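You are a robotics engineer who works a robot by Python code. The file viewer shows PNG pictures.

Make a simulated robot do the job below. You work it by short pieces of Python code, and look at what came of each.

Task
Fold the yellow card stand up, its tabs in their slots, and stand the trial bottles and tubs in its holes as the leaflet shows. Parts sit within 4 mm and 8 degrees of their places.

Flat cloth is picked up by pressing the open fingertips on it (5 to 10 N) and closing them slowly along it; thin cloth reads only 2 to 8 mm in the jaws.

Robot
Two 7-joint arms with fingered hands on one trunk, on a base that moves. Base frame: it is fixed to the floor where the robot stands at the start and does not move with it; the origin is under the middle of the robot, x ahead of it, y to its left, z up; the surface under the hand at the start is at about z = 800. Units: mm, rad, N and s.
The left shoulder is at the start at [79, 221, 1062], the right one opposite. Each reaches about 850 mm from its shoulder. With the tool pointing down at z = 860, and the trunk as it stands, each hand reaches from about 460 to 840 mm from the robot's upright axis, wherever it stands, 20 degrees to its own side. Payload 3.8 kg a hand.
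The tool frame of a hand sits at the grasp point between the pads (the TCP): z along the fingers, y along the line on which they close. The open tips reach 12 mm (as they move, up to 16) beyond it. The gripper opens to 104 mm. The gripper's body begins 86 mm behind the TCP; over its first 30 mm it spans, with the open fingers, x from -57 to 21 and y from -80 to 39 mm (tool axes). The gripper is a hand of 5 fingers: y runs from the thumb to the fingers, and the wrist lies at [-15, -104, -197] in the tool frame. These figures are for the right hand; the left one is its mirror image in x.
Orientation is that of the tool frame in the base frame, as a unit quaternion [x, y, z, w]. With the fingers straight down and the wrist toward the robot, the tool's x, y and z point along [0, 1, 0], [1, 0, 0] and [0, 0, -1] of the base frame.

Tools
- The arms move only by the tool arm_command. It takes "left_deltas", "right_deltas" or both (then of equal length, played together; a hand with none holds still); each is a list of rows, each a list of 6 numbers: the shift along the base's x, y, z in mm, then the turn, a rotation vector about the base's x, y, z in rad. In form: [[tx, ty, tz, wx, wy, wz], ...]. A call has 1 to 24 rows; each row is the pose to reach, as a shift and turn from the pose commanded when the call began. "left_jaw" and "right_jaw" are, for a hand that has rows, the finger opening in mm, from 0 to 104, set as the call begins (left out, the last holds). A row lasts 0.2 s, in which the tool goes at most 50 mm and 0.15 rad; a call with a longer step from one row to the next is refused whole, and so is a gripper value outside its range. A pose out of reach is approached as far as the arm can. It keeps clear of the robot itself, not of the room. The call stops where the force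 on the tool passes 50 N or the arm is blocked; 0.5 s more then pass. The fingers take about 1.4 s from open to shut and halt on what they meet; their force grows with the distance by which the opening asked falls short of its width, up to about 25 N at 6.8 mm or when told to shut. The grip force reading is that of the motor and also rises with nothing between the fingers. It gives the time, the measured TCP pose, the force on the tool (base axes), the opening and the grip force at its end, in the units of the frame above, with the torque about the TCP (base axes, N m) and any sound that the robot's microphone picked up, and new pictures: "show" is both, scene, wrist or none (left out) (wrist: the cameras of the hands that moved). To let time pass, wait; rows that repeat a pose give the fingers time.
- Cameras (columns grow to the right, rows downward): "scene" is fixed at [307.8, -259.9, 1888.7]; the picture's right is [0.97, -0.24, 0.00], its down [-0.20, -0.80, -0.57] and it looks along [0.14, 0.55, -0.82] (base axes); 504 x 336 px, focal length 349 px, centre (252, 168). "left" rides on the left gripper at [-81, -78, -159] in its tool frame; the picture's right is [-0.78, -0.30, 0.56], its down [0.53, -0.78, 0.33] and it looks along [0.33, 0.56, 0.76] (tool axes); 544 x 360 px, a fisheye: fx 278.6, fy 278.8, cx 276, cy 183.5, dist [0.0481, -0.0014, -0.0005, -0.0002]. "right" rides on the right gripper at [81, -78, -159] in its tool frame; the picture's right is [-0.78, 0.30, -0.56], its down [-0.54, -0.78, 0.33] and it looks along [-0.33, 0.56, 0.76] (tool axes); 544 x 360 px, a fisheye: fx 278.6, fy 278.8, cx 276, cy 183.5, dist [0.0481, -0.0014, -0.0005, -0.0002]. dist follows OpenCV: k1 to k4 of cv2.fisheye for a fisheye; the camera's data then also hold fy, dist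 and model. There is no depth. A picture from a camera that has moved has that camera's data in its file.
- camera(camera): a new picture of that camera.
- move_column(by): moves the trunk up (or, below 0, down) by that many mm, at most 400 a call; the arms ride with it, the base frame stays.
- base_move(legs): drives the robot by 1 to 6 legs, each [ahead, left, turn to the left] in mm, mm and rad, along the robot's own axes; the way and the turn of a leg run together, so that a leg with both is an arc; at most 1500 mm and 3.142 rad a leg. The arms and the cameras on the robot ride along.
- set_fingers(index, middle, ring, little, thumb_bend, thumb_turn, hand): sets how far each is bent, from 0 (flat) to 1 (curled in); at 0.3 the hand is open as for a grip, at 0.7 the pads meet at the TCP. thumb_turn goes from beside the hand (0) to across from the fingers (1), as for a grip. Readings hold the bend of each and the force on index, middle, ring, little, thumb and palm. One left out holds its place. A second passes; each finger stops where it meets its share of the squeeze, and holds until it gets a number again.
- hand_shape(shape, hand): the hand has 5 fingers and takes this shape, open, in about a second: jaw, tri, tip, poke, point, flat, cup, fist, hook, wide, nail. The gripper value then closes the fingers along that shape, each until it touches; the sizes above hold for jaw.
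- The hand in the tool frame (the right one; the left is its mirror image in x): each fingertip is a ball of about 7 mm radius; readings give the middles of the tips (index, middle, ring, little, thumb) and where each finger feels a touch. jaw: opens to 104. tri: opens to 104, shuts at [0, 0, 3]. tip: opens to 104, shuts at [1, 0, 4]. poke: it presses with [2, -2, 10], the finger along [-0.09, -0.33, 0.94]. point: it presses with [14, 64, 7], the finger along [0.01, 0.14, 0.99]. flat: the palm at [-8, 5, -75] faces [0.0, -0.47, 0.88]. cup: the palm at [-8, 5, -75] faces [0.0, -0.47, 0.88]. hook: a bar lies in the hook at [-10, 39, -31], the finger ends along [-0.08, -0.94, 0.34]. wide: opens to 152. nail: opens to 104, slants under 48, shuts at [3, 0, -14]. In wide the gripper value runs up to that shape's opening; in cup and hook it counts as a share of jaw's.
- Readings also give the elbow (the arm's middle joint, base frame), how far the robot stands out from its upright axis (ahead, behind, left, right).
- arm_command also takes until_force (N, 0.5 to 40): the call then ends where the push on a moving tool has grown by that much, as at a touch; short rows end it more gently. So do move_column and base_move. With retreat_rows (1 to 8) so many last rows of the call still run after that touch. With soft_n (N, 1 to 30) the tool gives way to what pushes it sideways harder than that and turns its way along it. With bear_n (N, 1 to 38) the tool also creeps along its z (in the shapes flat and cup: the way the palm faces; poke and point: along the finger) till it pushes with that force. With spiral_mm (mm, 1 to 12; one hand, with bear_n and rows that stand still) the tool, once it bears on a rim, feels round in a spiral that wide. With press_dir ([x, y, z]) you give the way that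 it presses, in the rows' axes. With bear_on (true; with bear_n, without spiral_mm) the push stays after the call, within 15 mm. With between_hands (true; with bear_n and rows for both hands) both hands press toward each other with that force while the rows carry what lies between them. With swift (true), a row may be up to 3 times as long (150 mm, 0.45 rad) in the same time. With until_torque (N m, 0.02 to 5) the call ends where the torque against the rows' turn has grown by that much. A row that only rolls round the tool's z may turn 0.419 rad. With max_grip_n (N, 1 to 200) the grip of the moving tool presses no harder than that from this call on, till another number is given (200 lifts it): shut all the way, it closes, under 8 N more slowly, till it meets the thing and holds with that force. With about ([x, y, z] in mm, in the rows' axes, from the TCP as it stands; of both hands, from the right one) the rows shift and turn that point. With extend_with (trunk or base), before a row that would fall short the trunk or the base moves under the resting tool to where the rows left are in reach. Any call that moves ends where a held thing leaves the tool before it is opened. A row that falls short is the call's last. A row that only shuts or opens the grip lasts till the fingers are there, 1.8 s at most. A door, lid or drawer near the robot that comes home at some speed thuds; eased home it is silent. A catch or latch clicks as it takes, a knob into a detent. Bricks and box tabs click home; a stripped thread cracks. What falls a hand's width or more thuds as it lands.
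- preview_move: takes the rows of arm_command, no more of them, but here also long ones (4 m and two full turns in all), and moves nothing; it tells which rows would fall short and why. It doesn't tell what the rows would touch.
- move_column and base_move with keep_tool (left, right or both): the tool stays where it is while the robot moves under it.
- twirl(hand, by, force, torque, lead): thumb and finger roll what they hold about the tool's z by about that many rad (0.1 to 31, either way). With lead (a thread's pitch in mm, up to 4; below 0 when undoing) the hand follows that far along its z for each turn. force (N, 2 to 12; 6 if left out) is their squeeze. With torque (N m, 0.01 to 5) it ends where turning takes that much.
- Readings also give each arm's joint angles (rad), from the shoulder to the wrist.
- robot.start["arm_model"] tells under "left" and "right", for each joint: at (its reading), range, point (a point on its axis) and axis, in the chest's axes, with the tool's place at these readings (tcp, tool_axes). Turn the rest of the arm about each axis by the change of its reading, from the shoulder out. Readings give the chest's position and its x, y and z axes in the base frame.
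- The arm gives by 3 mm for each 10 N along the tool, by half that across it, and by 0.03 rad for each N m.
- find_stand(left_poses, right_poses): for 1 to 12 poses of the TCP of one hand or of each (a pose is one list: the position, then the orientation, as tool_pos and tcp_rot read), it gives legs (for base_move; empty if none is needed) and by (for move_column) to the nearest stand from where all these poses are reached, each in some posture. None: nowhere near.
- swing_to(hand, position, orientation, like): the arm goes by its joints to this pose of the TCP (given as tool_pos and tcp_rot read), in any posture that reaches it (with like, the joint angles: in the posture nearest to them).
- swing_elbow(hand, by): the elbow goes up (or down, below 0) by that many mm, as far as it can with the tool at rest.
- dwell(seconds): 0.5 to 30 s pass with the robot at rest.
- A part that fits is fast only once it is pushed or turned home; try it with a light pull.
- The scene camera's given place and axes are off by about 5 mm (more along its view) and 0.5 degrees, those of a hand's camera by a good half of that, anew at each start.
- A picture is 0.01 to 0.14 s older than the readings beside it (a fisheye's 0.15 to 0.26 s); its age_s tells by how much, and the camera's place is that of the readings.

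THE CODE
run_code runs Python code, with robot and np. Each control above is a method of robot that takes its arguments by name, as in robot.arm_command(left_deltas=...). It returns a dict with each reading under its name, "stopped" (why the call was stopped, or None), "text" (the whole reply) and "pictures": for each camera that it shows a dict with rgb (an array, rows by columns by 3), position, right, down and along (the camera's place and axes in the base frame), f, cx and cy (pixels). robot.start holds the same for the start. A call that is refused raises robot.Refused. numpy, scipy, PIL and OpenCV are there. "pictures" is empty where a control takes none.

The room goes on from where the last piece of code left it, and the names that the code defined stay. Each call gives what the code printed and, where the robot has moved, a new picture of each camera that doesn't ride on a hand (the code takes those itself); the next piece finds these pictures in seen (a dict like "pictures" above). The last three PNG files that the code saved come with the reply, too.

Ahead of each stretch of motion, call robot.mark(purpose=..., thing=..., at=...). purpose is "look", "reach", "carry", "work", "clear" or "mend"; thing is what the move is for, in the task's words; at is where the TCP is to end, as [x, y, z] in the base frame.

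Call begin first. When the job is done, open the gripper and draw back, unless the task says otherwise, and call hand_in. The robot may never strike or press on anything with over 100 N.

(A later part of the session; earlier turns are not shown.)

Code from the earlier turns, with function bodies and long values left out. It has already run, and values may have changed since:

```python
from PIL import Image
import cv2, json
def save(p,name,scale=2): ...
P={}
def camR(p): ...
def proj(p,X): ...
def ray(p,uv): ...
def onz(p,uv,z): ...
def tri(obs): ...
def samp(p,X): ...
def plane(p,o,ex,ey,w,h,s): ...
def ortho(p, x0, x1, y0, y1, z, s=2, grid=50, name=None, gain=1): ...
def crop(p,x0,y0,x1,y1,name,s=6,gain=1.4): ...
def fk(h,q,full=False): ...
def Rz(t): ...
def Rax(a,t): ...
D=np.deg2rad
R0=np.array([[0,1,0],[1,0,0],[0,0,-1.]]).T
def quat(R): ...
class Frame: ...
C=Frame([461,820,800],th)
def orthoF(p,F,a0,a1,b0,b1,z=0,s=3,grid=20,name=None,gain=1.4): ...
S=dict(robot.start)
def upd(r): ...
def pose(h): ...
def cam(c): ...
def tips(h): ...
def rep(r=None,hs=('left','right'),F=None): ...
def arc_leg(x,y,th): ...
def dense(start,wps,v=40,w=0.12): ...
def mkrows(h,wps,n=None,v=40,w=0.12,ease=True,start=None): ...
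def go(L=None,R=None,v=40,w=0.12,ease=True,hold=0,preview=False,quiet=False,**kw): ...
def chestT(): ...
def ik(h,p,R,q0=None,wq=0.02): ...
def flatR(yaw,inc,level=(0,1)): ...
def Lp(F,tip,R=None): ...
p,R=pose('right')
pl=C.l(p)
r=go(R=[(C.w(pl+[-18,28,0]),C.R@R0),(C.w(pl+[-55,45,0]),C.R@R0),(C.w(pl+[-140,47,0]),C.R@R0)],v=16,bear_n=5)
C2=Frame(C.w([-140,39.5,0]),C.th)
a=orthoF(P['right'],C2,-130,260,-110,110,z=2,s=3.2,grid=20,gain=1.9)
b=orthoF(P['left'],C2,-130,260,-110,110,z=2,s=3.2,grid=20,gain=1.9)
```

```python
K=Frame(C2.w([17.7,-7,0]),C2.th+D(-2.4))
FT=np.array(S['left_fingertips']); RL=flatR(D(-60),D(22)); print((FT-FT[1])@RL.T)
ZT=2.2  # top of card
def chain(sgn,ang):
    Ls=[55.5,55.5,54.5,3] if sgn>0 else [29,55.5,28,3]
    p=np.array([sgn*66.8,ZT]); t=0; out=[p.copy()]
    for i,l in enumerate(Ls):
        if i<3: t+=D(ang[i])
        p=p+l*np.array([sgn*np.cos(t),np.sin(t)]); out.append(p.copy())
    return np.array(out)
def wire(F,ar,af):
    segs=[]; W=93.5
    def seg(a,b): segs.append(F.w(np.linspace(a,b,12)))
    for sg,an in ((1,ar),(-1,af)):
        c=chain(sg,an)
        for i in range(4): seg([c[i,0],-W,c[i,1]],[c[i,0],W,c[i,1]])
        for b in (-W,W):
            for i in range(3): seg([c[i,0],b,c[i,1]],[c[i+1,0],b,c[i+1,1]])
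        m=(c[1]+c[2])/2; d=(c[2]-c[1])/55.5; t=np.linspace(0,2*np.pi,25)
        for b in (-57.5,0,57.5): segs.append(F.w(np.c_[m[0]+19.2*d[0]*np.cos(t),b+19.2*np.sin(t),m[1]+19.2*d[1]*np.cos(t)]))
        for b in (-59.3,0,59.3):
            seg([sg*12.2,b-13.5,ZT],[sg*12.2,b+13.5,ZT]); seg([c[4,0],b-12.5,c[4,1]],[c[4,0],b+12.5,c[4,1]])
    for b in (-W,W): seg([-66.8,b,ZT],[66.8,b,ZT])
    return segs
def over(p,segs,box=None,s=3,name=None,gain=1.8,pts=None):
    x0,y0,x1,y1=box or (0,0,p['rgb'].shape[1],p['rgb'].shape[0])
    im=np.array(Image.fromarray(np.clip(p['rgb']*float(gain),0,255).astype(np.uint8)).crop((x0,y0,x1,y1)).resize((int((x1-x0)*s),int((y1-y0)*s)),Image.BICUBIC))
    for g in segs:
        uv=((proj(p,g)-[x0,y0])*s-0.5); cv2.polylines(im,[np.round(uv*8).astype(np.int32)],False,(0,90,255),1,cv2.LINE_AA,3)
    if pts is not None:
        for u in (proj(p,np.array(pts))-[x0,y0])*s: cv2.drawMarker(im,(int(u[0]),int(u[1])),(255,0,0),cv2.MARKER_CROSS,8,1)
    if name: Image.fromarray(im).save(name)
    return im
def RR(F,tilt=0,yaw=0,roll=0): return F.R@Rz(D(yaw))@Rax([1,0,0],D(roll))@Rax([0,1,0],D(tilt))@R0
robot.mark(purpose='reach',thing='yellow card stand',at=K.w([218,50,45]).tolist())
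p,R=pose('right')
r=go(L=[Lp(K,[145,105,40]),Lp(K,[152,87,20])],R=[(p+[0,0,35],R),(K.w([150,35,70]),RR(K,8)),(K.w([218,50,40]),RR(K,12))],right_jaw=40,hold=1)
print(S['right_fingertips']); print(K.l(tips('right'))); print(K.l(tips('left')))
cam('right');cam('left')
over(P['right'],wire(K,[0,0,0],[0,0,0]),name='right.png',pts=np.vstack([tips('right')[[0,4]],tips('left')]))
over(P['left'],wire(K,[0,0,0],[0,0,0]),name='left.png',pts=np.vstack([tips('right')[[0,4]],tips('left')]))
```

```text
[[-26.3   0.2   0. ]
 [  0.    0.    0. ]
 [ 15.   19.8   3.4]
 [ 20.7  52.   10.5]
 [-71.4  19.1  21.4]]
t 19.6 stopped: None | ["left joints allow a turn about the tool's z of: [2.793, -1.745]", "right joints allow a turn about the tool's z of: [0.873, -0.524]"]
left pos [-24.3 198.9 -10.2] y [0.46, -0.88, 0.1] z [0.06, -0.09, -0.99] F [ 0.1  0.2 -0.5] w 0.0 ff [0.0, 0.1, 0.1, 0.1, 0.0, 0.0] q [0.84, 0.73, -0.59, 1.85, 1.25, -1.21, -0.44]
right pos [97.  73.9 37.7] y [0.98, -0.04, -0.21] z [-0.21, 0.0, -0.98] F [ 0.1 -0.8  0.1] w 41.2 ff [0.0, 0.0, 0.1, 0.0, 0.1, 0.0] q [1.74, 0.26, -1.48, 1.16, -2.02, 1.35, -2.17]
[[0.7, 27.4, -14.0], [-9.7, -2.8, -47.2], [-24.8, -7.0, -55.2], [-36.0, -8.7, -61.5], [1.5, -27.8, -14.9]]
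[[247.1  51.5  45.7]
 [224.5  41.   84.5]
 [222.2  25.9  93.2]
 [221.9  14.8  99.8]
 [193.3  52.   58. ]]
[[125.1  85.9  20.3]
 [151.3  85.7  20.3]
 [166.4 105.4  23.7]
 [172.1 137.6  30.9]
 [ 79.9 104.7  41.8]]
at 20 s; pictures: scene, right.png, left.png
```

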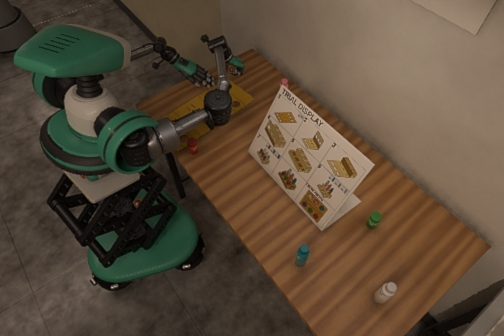

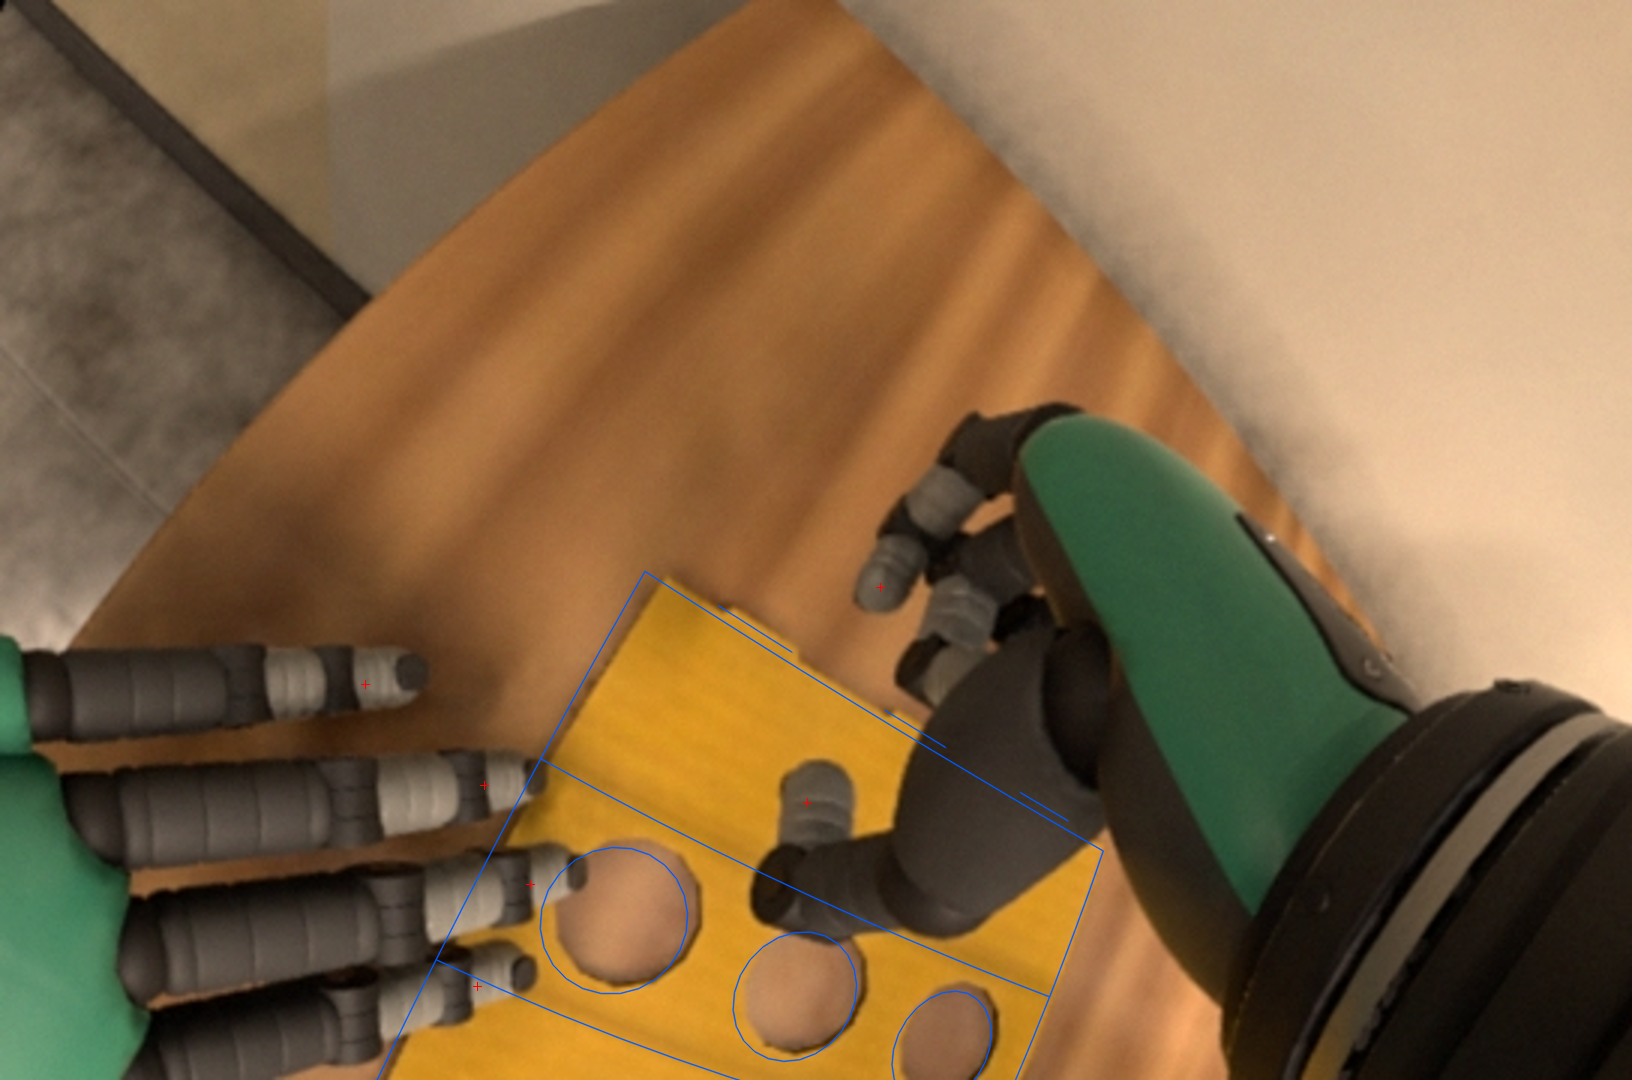

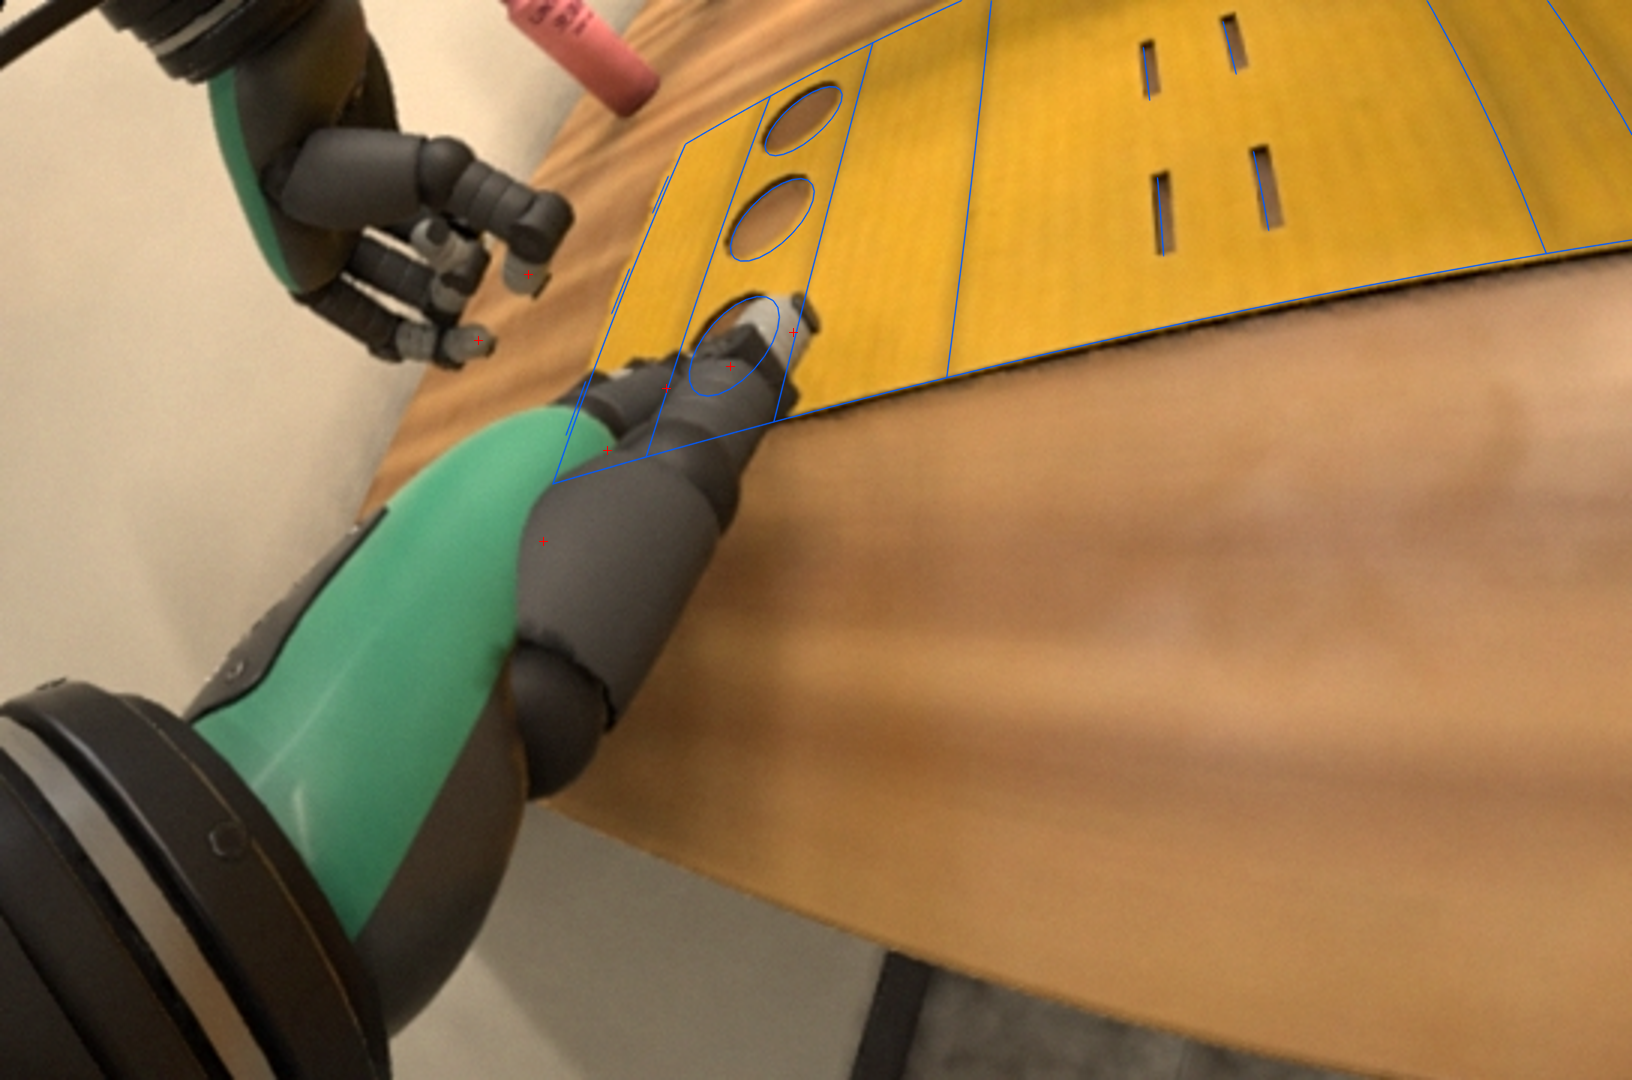

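```python
C=K
robot.mark(purpose='work',thing='yellow card stand',at=Lp(K,[152,87,9])[0].tolist())
r=go(L=[Lp(K,[153,87,3])],v=4,ease=False,until_force=3)
r=upd(robot.arm_command(left_deltas=[[0]*6]*3,bear_n=7,bear_on=True,press_dir=[0,0,-1])); rep(r,('left',))
print(K.l(tips('left')),r.get('left_touch'))
def Rp(F,tip,R,k=0):
    return F.w(tip)-R@np.array(S['right_fingertips'][k]),R
robot.mark(purpose='reach',thing='yellow card stand',at=Rp(K,[248,50,8],RR(K,12))[0].tolist())
go(R=[Rp(K,[249,50,18],RR(K,12))],quiet=True)
r=go(R=[Rp(K,[249,50,2],RR(K,12))],v=3,ease=False,until_force=2)
print(K.l(tips('right')),r.get('right_touch'),S['right_fingertips'])
cam('right');cam('left')
over(P['right'],wire(K,[0,0,0],[0,0,0]),box=(100,100,400,360),s=4,name='right.png',pts=np.vstack([tips('right')[[0,4]],tips('left')]))
over(P['left'],[],box=(80,20,330,190),s=6,name='left.png',pts=np.vstack([tips('right')[[0,4]]]))
```

```text
t 21.3 stopped: stopped in row 5 (left hand): the force on the tool changed by as much as was asked; the commanded pose now lies on the row's line, as far along as the tool got | ["left joints allow a turn about the tool's z of: [2.793, -1.92]", "stopped in row 5 (left hand): the force on the tool changed by as much as was asked; the commanded pose now lies on the row's line, as far along as the tool got"]
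left pos [ 93.7 171.6 -22.8] y [0.49, -0.86, 0.11] z [0.06, -0.09, -0.99] F [0.2 0.1 1.8] w 0.0 ff [0.7, 0.5, 0.0, 0.0, 0.1, 0.0] q [0.82, 0.72, -0.6, 1.83, 1.25, -1.18, -0.47]
t 22.4 stopped: None | ["left joints allow a turn about the tool's z of: [2.793, -1.92]"]
left pos [ 93.7 172.2 -26.5] y [0.49, -0.86, 0.12] z [0.06, -0.1, -0.99] F [0.4 0.1 2.9] w 0.0 ff [0.0, 3.0, 0.0, 0.0, 0.0, 0.1] q [0.81, 0.72, -0.6, 1.82, 1.25, -1.17, -0.48]
[[128.6  85.1   9.1]
 [155.9  86.3   6.9]
 [169.  107.6   8.5]
 [174.7 139.8  15.3]
 [ 82.5 107.1  26.2]] [None, [11.2, 107.1, -16.3], None, None, None]
t 25.1 stopped: stopped in row 6 (right hand): the force on the tool changed by as much as was asked; the commanded pose now lies on the row's line, as far along as the tool got | ["right joints allow a turn about the tool's z of: [0.873, -0.524]", "stopped in row 6 (right hand): the force on the tool changed by as much as was asked; the commanded pose now lies on the row's line, as far along as the tool got"]
right pos [219.2  49.4  -0.3] y [0.98, -0.0, -0.2] z [-0.2, 0.0, -0.98] F [ 0.4 -0.   2.4] w 40.9 ff [1.5, 0.0, 0.0, 0.0, 0.1, 0.0] q [1.69, 0.25, -1.52, 1.14, -2.06, 1.28, -2.15]
[[248.9  51.2   8.2]
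 [226.1  39.7  46.5]
 [223.6  24.6  55.2]
 [223.2  13.4  61.7]
 [195.   51.   20. ]] [[4.6, 32.2, -7.4], None, None, None, None] [[1.8, 27.3, -14.4], [-9.7, -2.8, -47.2], [-24.8, -7.0, -55.2], [-36.0, -8.7, -61.5], [1.5, -27.8, -14.9]]
at 25 s; pictures: scene, right.png, left.png
```

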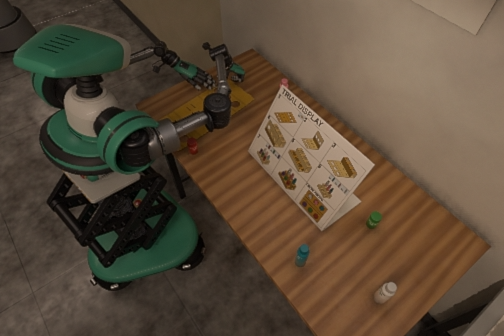

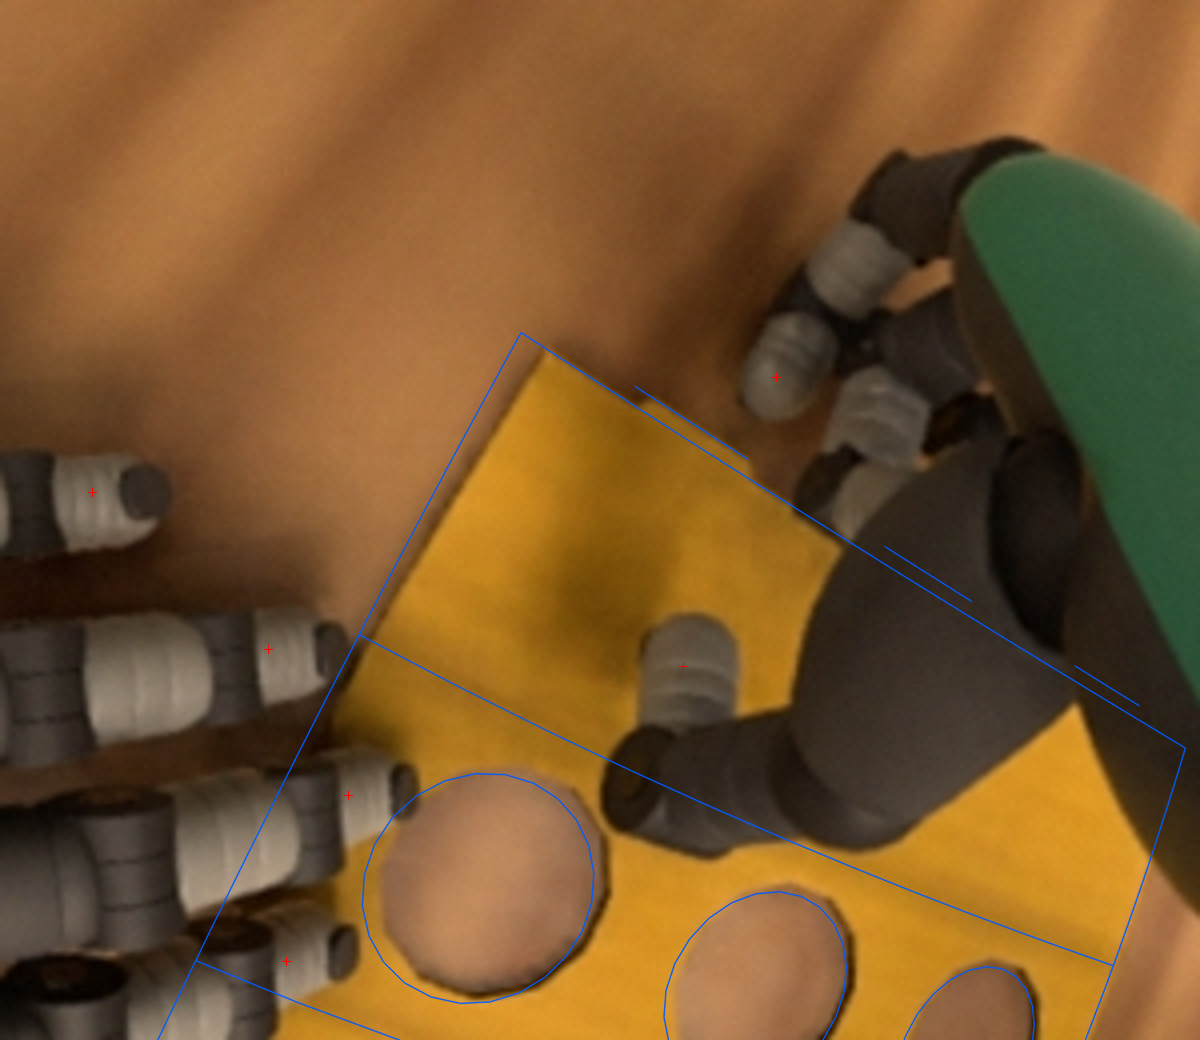

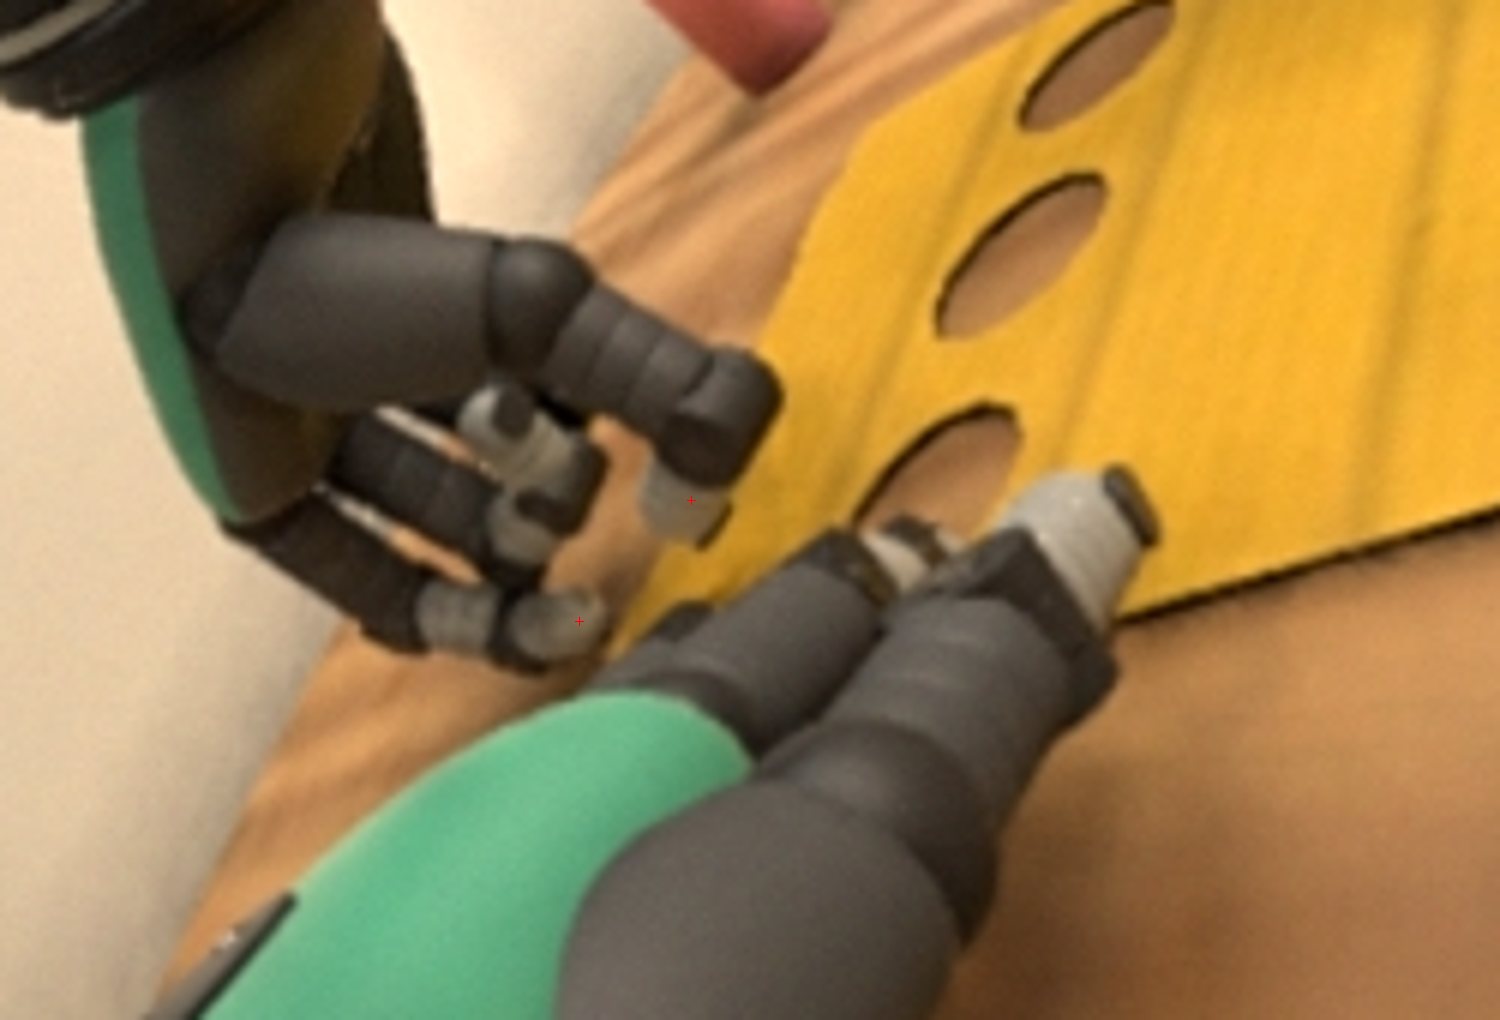

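```python
rep(None,('left',)); print(S.get('left_touch'))
def touch(h):
    p,R=pose(h); return [None if t is None else K.l(p+R@np.array(t)).round(1).tolist() for t in S.get(h+'_touch') or []]
def upd(r):
    if 'left_tool_pos' in r: S.pop('left_touch',None); S.pop('right_touch',None)
    for k,v in r.items():
        if k!='pictures': S[k]=v
    for c,p in (r.get('pictures') or {}).items(): P[c]=p
    return r
robot.mark(purpose='work',thing='yellow card stand',at=Rp(K,[230,50,8],RR(K,4))[0].tolist())
r=go(R=[Rp(K,[246,51,8.2],RR(K,4))],w=0.04,hold=1,bear_n=2.5,press_dir=[0,0,-1])
print(K.l(tips('right'))[[0,4]],touch('right'),S.get('right_touch'),S['right_fingertips'][0]); rep(None,('left',)); print(touch('left'))
cam('left');over(P['left'],[],box=(80,20,330,190),s=6,name='left.png',pts=np.vstack([tips('right')[[0,4]]]))
```

```text
left pos [ 94.7 169.7 -27.7] y [0.49, -0.86, 0.13] z [0.08, -0.11, -0.99] F [ 0.7 -0.3  5.9] w 96.2 ff [0.3, 6.5, 0.0, 0.0, 0.0, 0.0] q [0.8, 0.72, -0.59, 1.82, 1.25, -1.15, -0.49]
[[-12.0, 94.2, -18.7], [11.3, 106.1, -16.0], None, None, None]
t 26.8 stopped: None | ["right joints allow a turn about the tool's z of: [1.047, -0.698]"]
right pos [217.4  48.6  -5.1] y [1.0, 0.0, -0.07] z [-0.07, 0.0, -1.0] F [0.2 0.1 2.2] w 41.4 ff [2.5, 0.1, 0.0, 0.1, 0.0, 0.1] q [1.68, 0.32, -1.56, 1.3, -2.2, 1.23, -2.01]
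[[244.5  49.8   6.2]
 [190.7  50.   11.8]] [[241.9, 54.6, 0.2], None, None, None, None] [[5.9, 24.1, -7.1], None, None, None, None] [1.1, 26.3, -13.2]
left pos [ 95.  169.4 -27.5] y [0.49, -0.86, 0.13] z [0.08, -0.11, -0.99] F [ 0.7 -2.   7. ] w 96.2 ff [0.0, 7.4, 0.0, 0.0, 0.0, 0.1] q [0.8, 0.72, -0.59, 1.82, 1.25, -1.15, -0.49]
[None, [155.6, 85.5, 2.8], None, None, None]
at 27 s; pictures: scene, left.png
```

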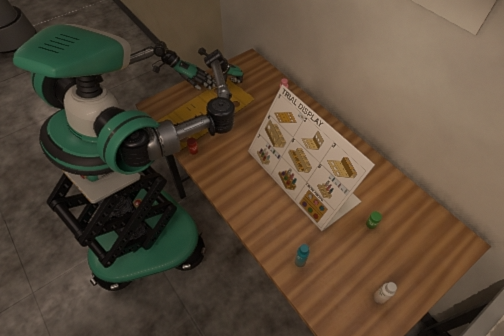

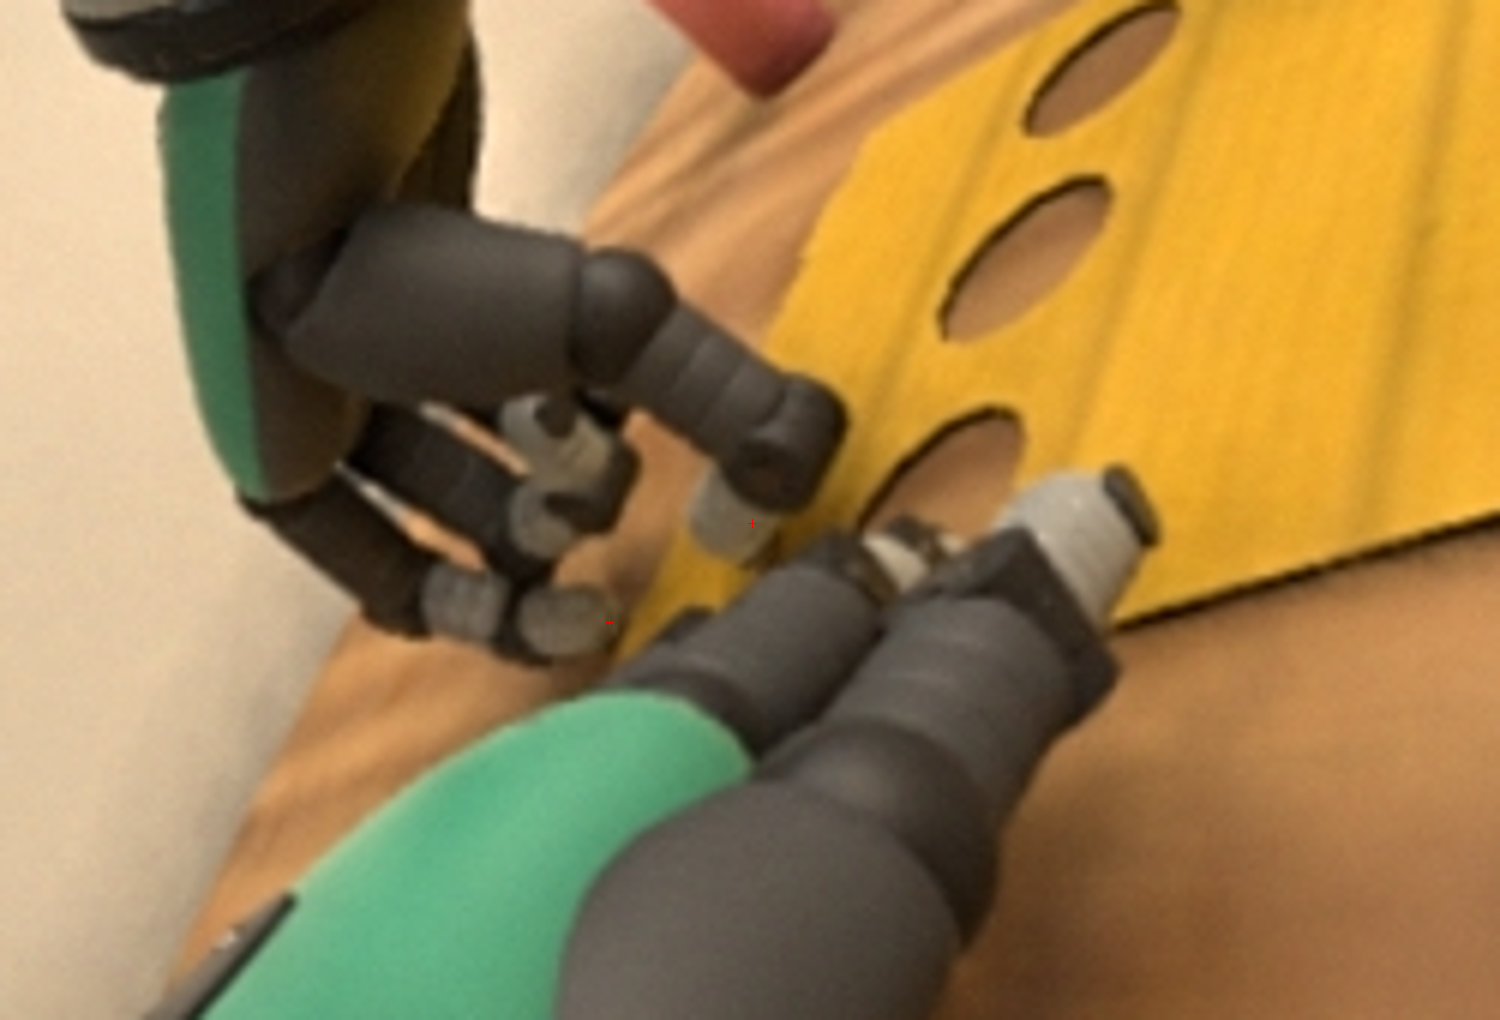

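```python
p,R=pose('right')
r=go(R=[(p+K.R@[-12,0,0],R)],v=2,ease=False,hold=1,bear_n=2.5,press_dir=[0,0,-1])
print(K.l(tips('right'))[[0,4]],touch('right'),S.get('right_touch'),S['right_fingertips'][0]); rep(None,('left',)); print(touch('left'))
cam('left');cam('right');over(P['left'],wire(K,[0,0,0],[0,0,0]),box=(80,0,480,190),s=4,name='left.png',pts=np.vstack([tips('right')[[0,4]]]))
over(P['right'],wire(K,[0,0,0],[0,0,0]),box=(100,100,400,360),s=4,name='right.png',pts=np.vstack([tips('right')[[0,4]],tips('left')]))
```

```text
t 28.9 stopped: None | ["right joints allow a turn about the tool's z of: [1.222, -0.698]"]
right pos [206.   48.9  -3.2] y [1.0, 0.0, -0.07] z [-0.07, 0.0, -1.0] F [ 4.5 -0.6  2.3] w 42.0 ff [4.3, 0.1, 0.0, 0.1, 0.0, 0.1] q [1.68, 0.34, -1.57, 1.36, -2.21, 1.25, -1.97]
[[234.9  49.9   8.9]
 [179.4  50.3  13.7]] [[230.9, 51.2, 2.6], None, None, None, None] [[2.2, 24.4, -7.6], None, None, None, None] [0.9, 27.9, -14.2]
left pos [ 94.7 170.4 -26.6] y [0.49, -0.86, 0.13] z [0.08, -0.11, -0.99] F [-0.3 -1.8  8.2] w 96.2 ff [0.0, 8.0, 0.0, 0.0, 0.0, 0.0] q [0.8, 0.72, -0.59, 1.83, 1.26, -1.15, -0.49]
[None, [153.0, 87.0, 1.2], None, None, None]
at 29 s; pictures: scene, left.png, right.png
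```

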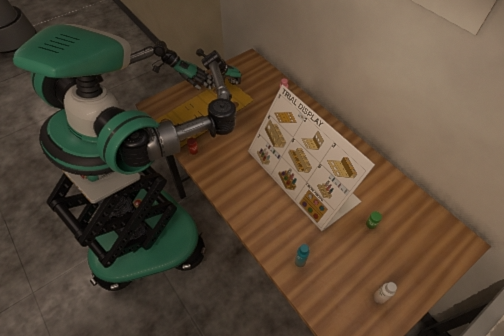

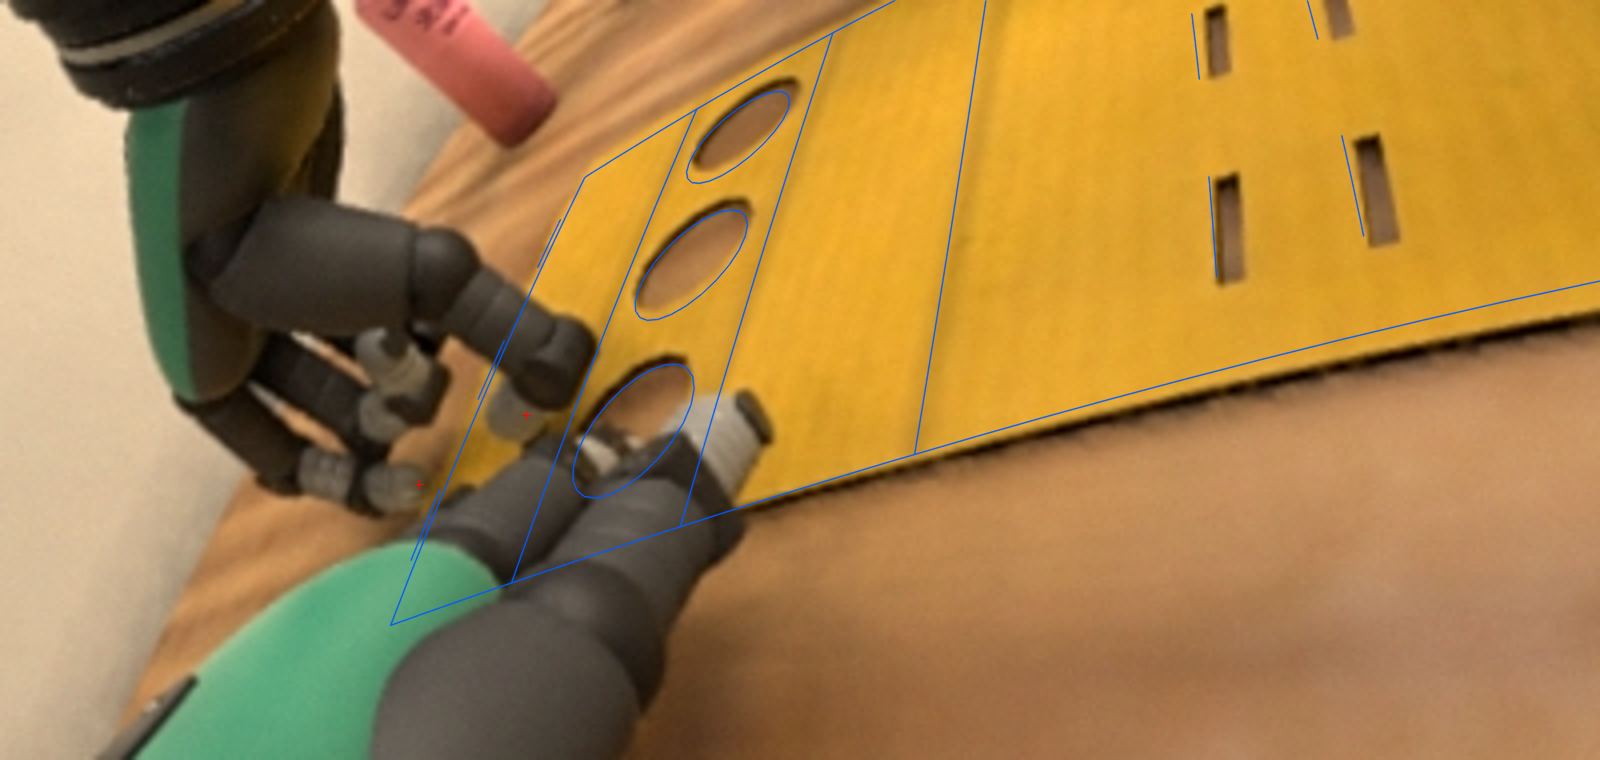

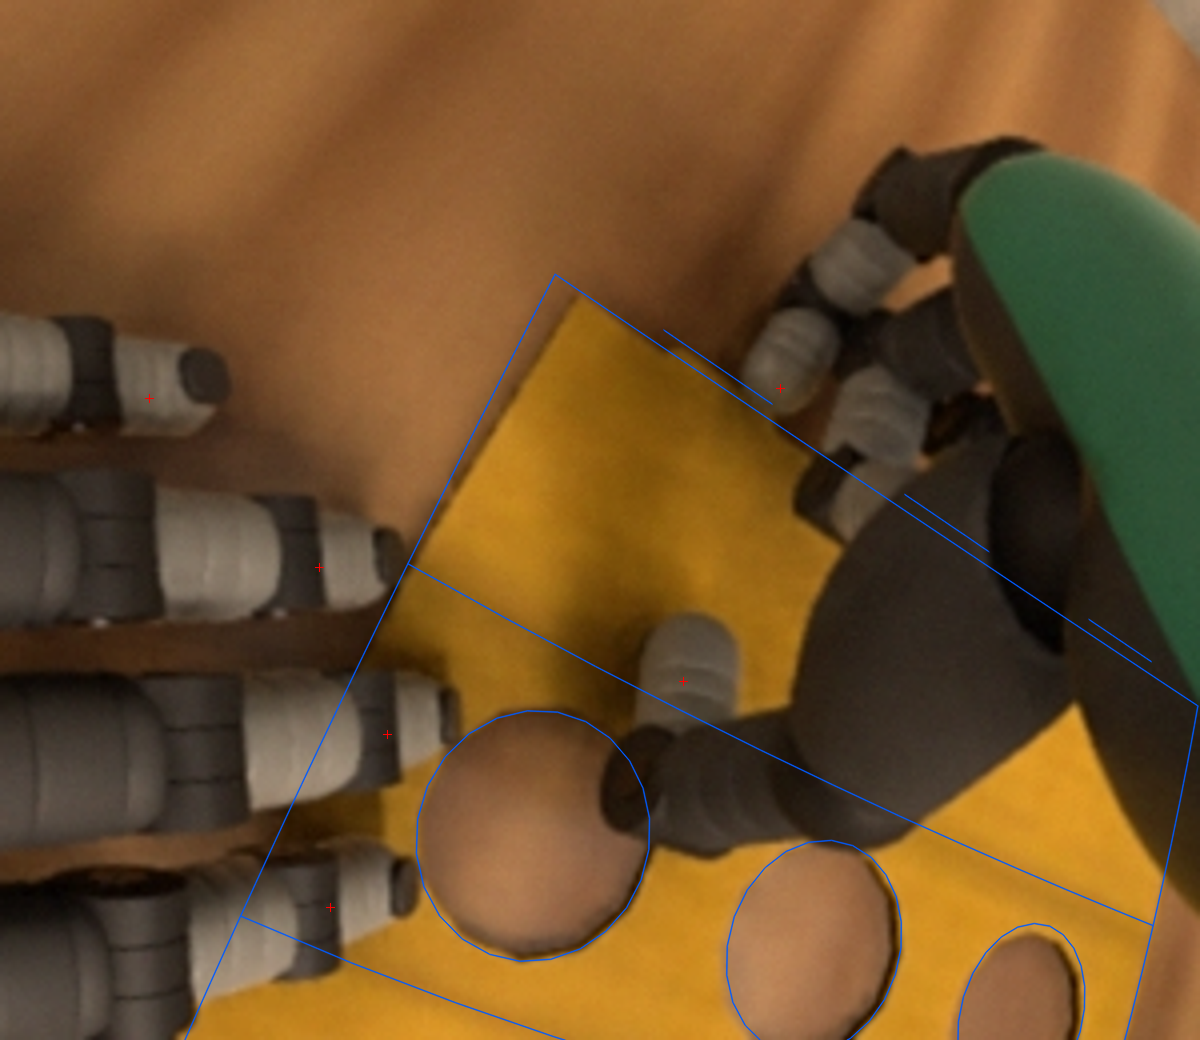

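```python
p,R=pose('right')
r=go(R=[(p+K.R@[0,0,10],R)],v=2.5,ease=False,hold=1,bear_n=3,press_dir=(K.R@[-1,0,0]).tolist())
print(K.l(tips('right'))[[0,4]],touch('right'),S.get('right_touch'),S['right_fingertips'][0]); rep(None,('left',)); print(touch('left'))
def look2():
    cam('left');cam('right');over(P['left'],wire(K,[0,0,0],[0,0,0]),box=(80,0,480,190),s=4,name='left.png',pts=np.vstack([tips('right')[[0,4]]]))
    over(P['right'],wire(K,[0,0,0],[0,0,0]),box=(100,100,400,360),s=4,name='right.png',pts=np.vstack([tips('right')[[0,4]],tips('left')]))
look2()
```

```text
t 30.6 stopped: None | ["right joints allow a turn about the tool's z of: [1.222, -0.698]"]
right pos [205.4  48.8   4.3] y [1.0, 0.0, -0.07] z [-0.07, -0.0, -1.0] F [-0.2  0.8  0.2] w 40.5 ff [0.0, 0.0, 0.0, 0.0, 0.0, 0.0] q [1.69, 0.34, -1.56, 1.37, -2.2, 1.26, -1.98]
[[233.   51.4  16. ]
 [178.7  50.2  21.2]] [] None [2.5, 26.7, -13.7]
left pos [ 92.6 170.8 -24.8] y [0.49, -0.86, 0.13] z [0.08, -0.11, -0.99] F [-1.8  0.8  6.7] w 96.2 ff [0.1, 7.0, 0.0, 0.0, 0.1, 0.0] q [0.8, 0.73, -0.59, 1.83, 1.26, -1.15, -0.49]
[None, [151.5, 86.9, 2.5], None, None, None]
at 31 s; pictures: scene, left.png, right.png
```

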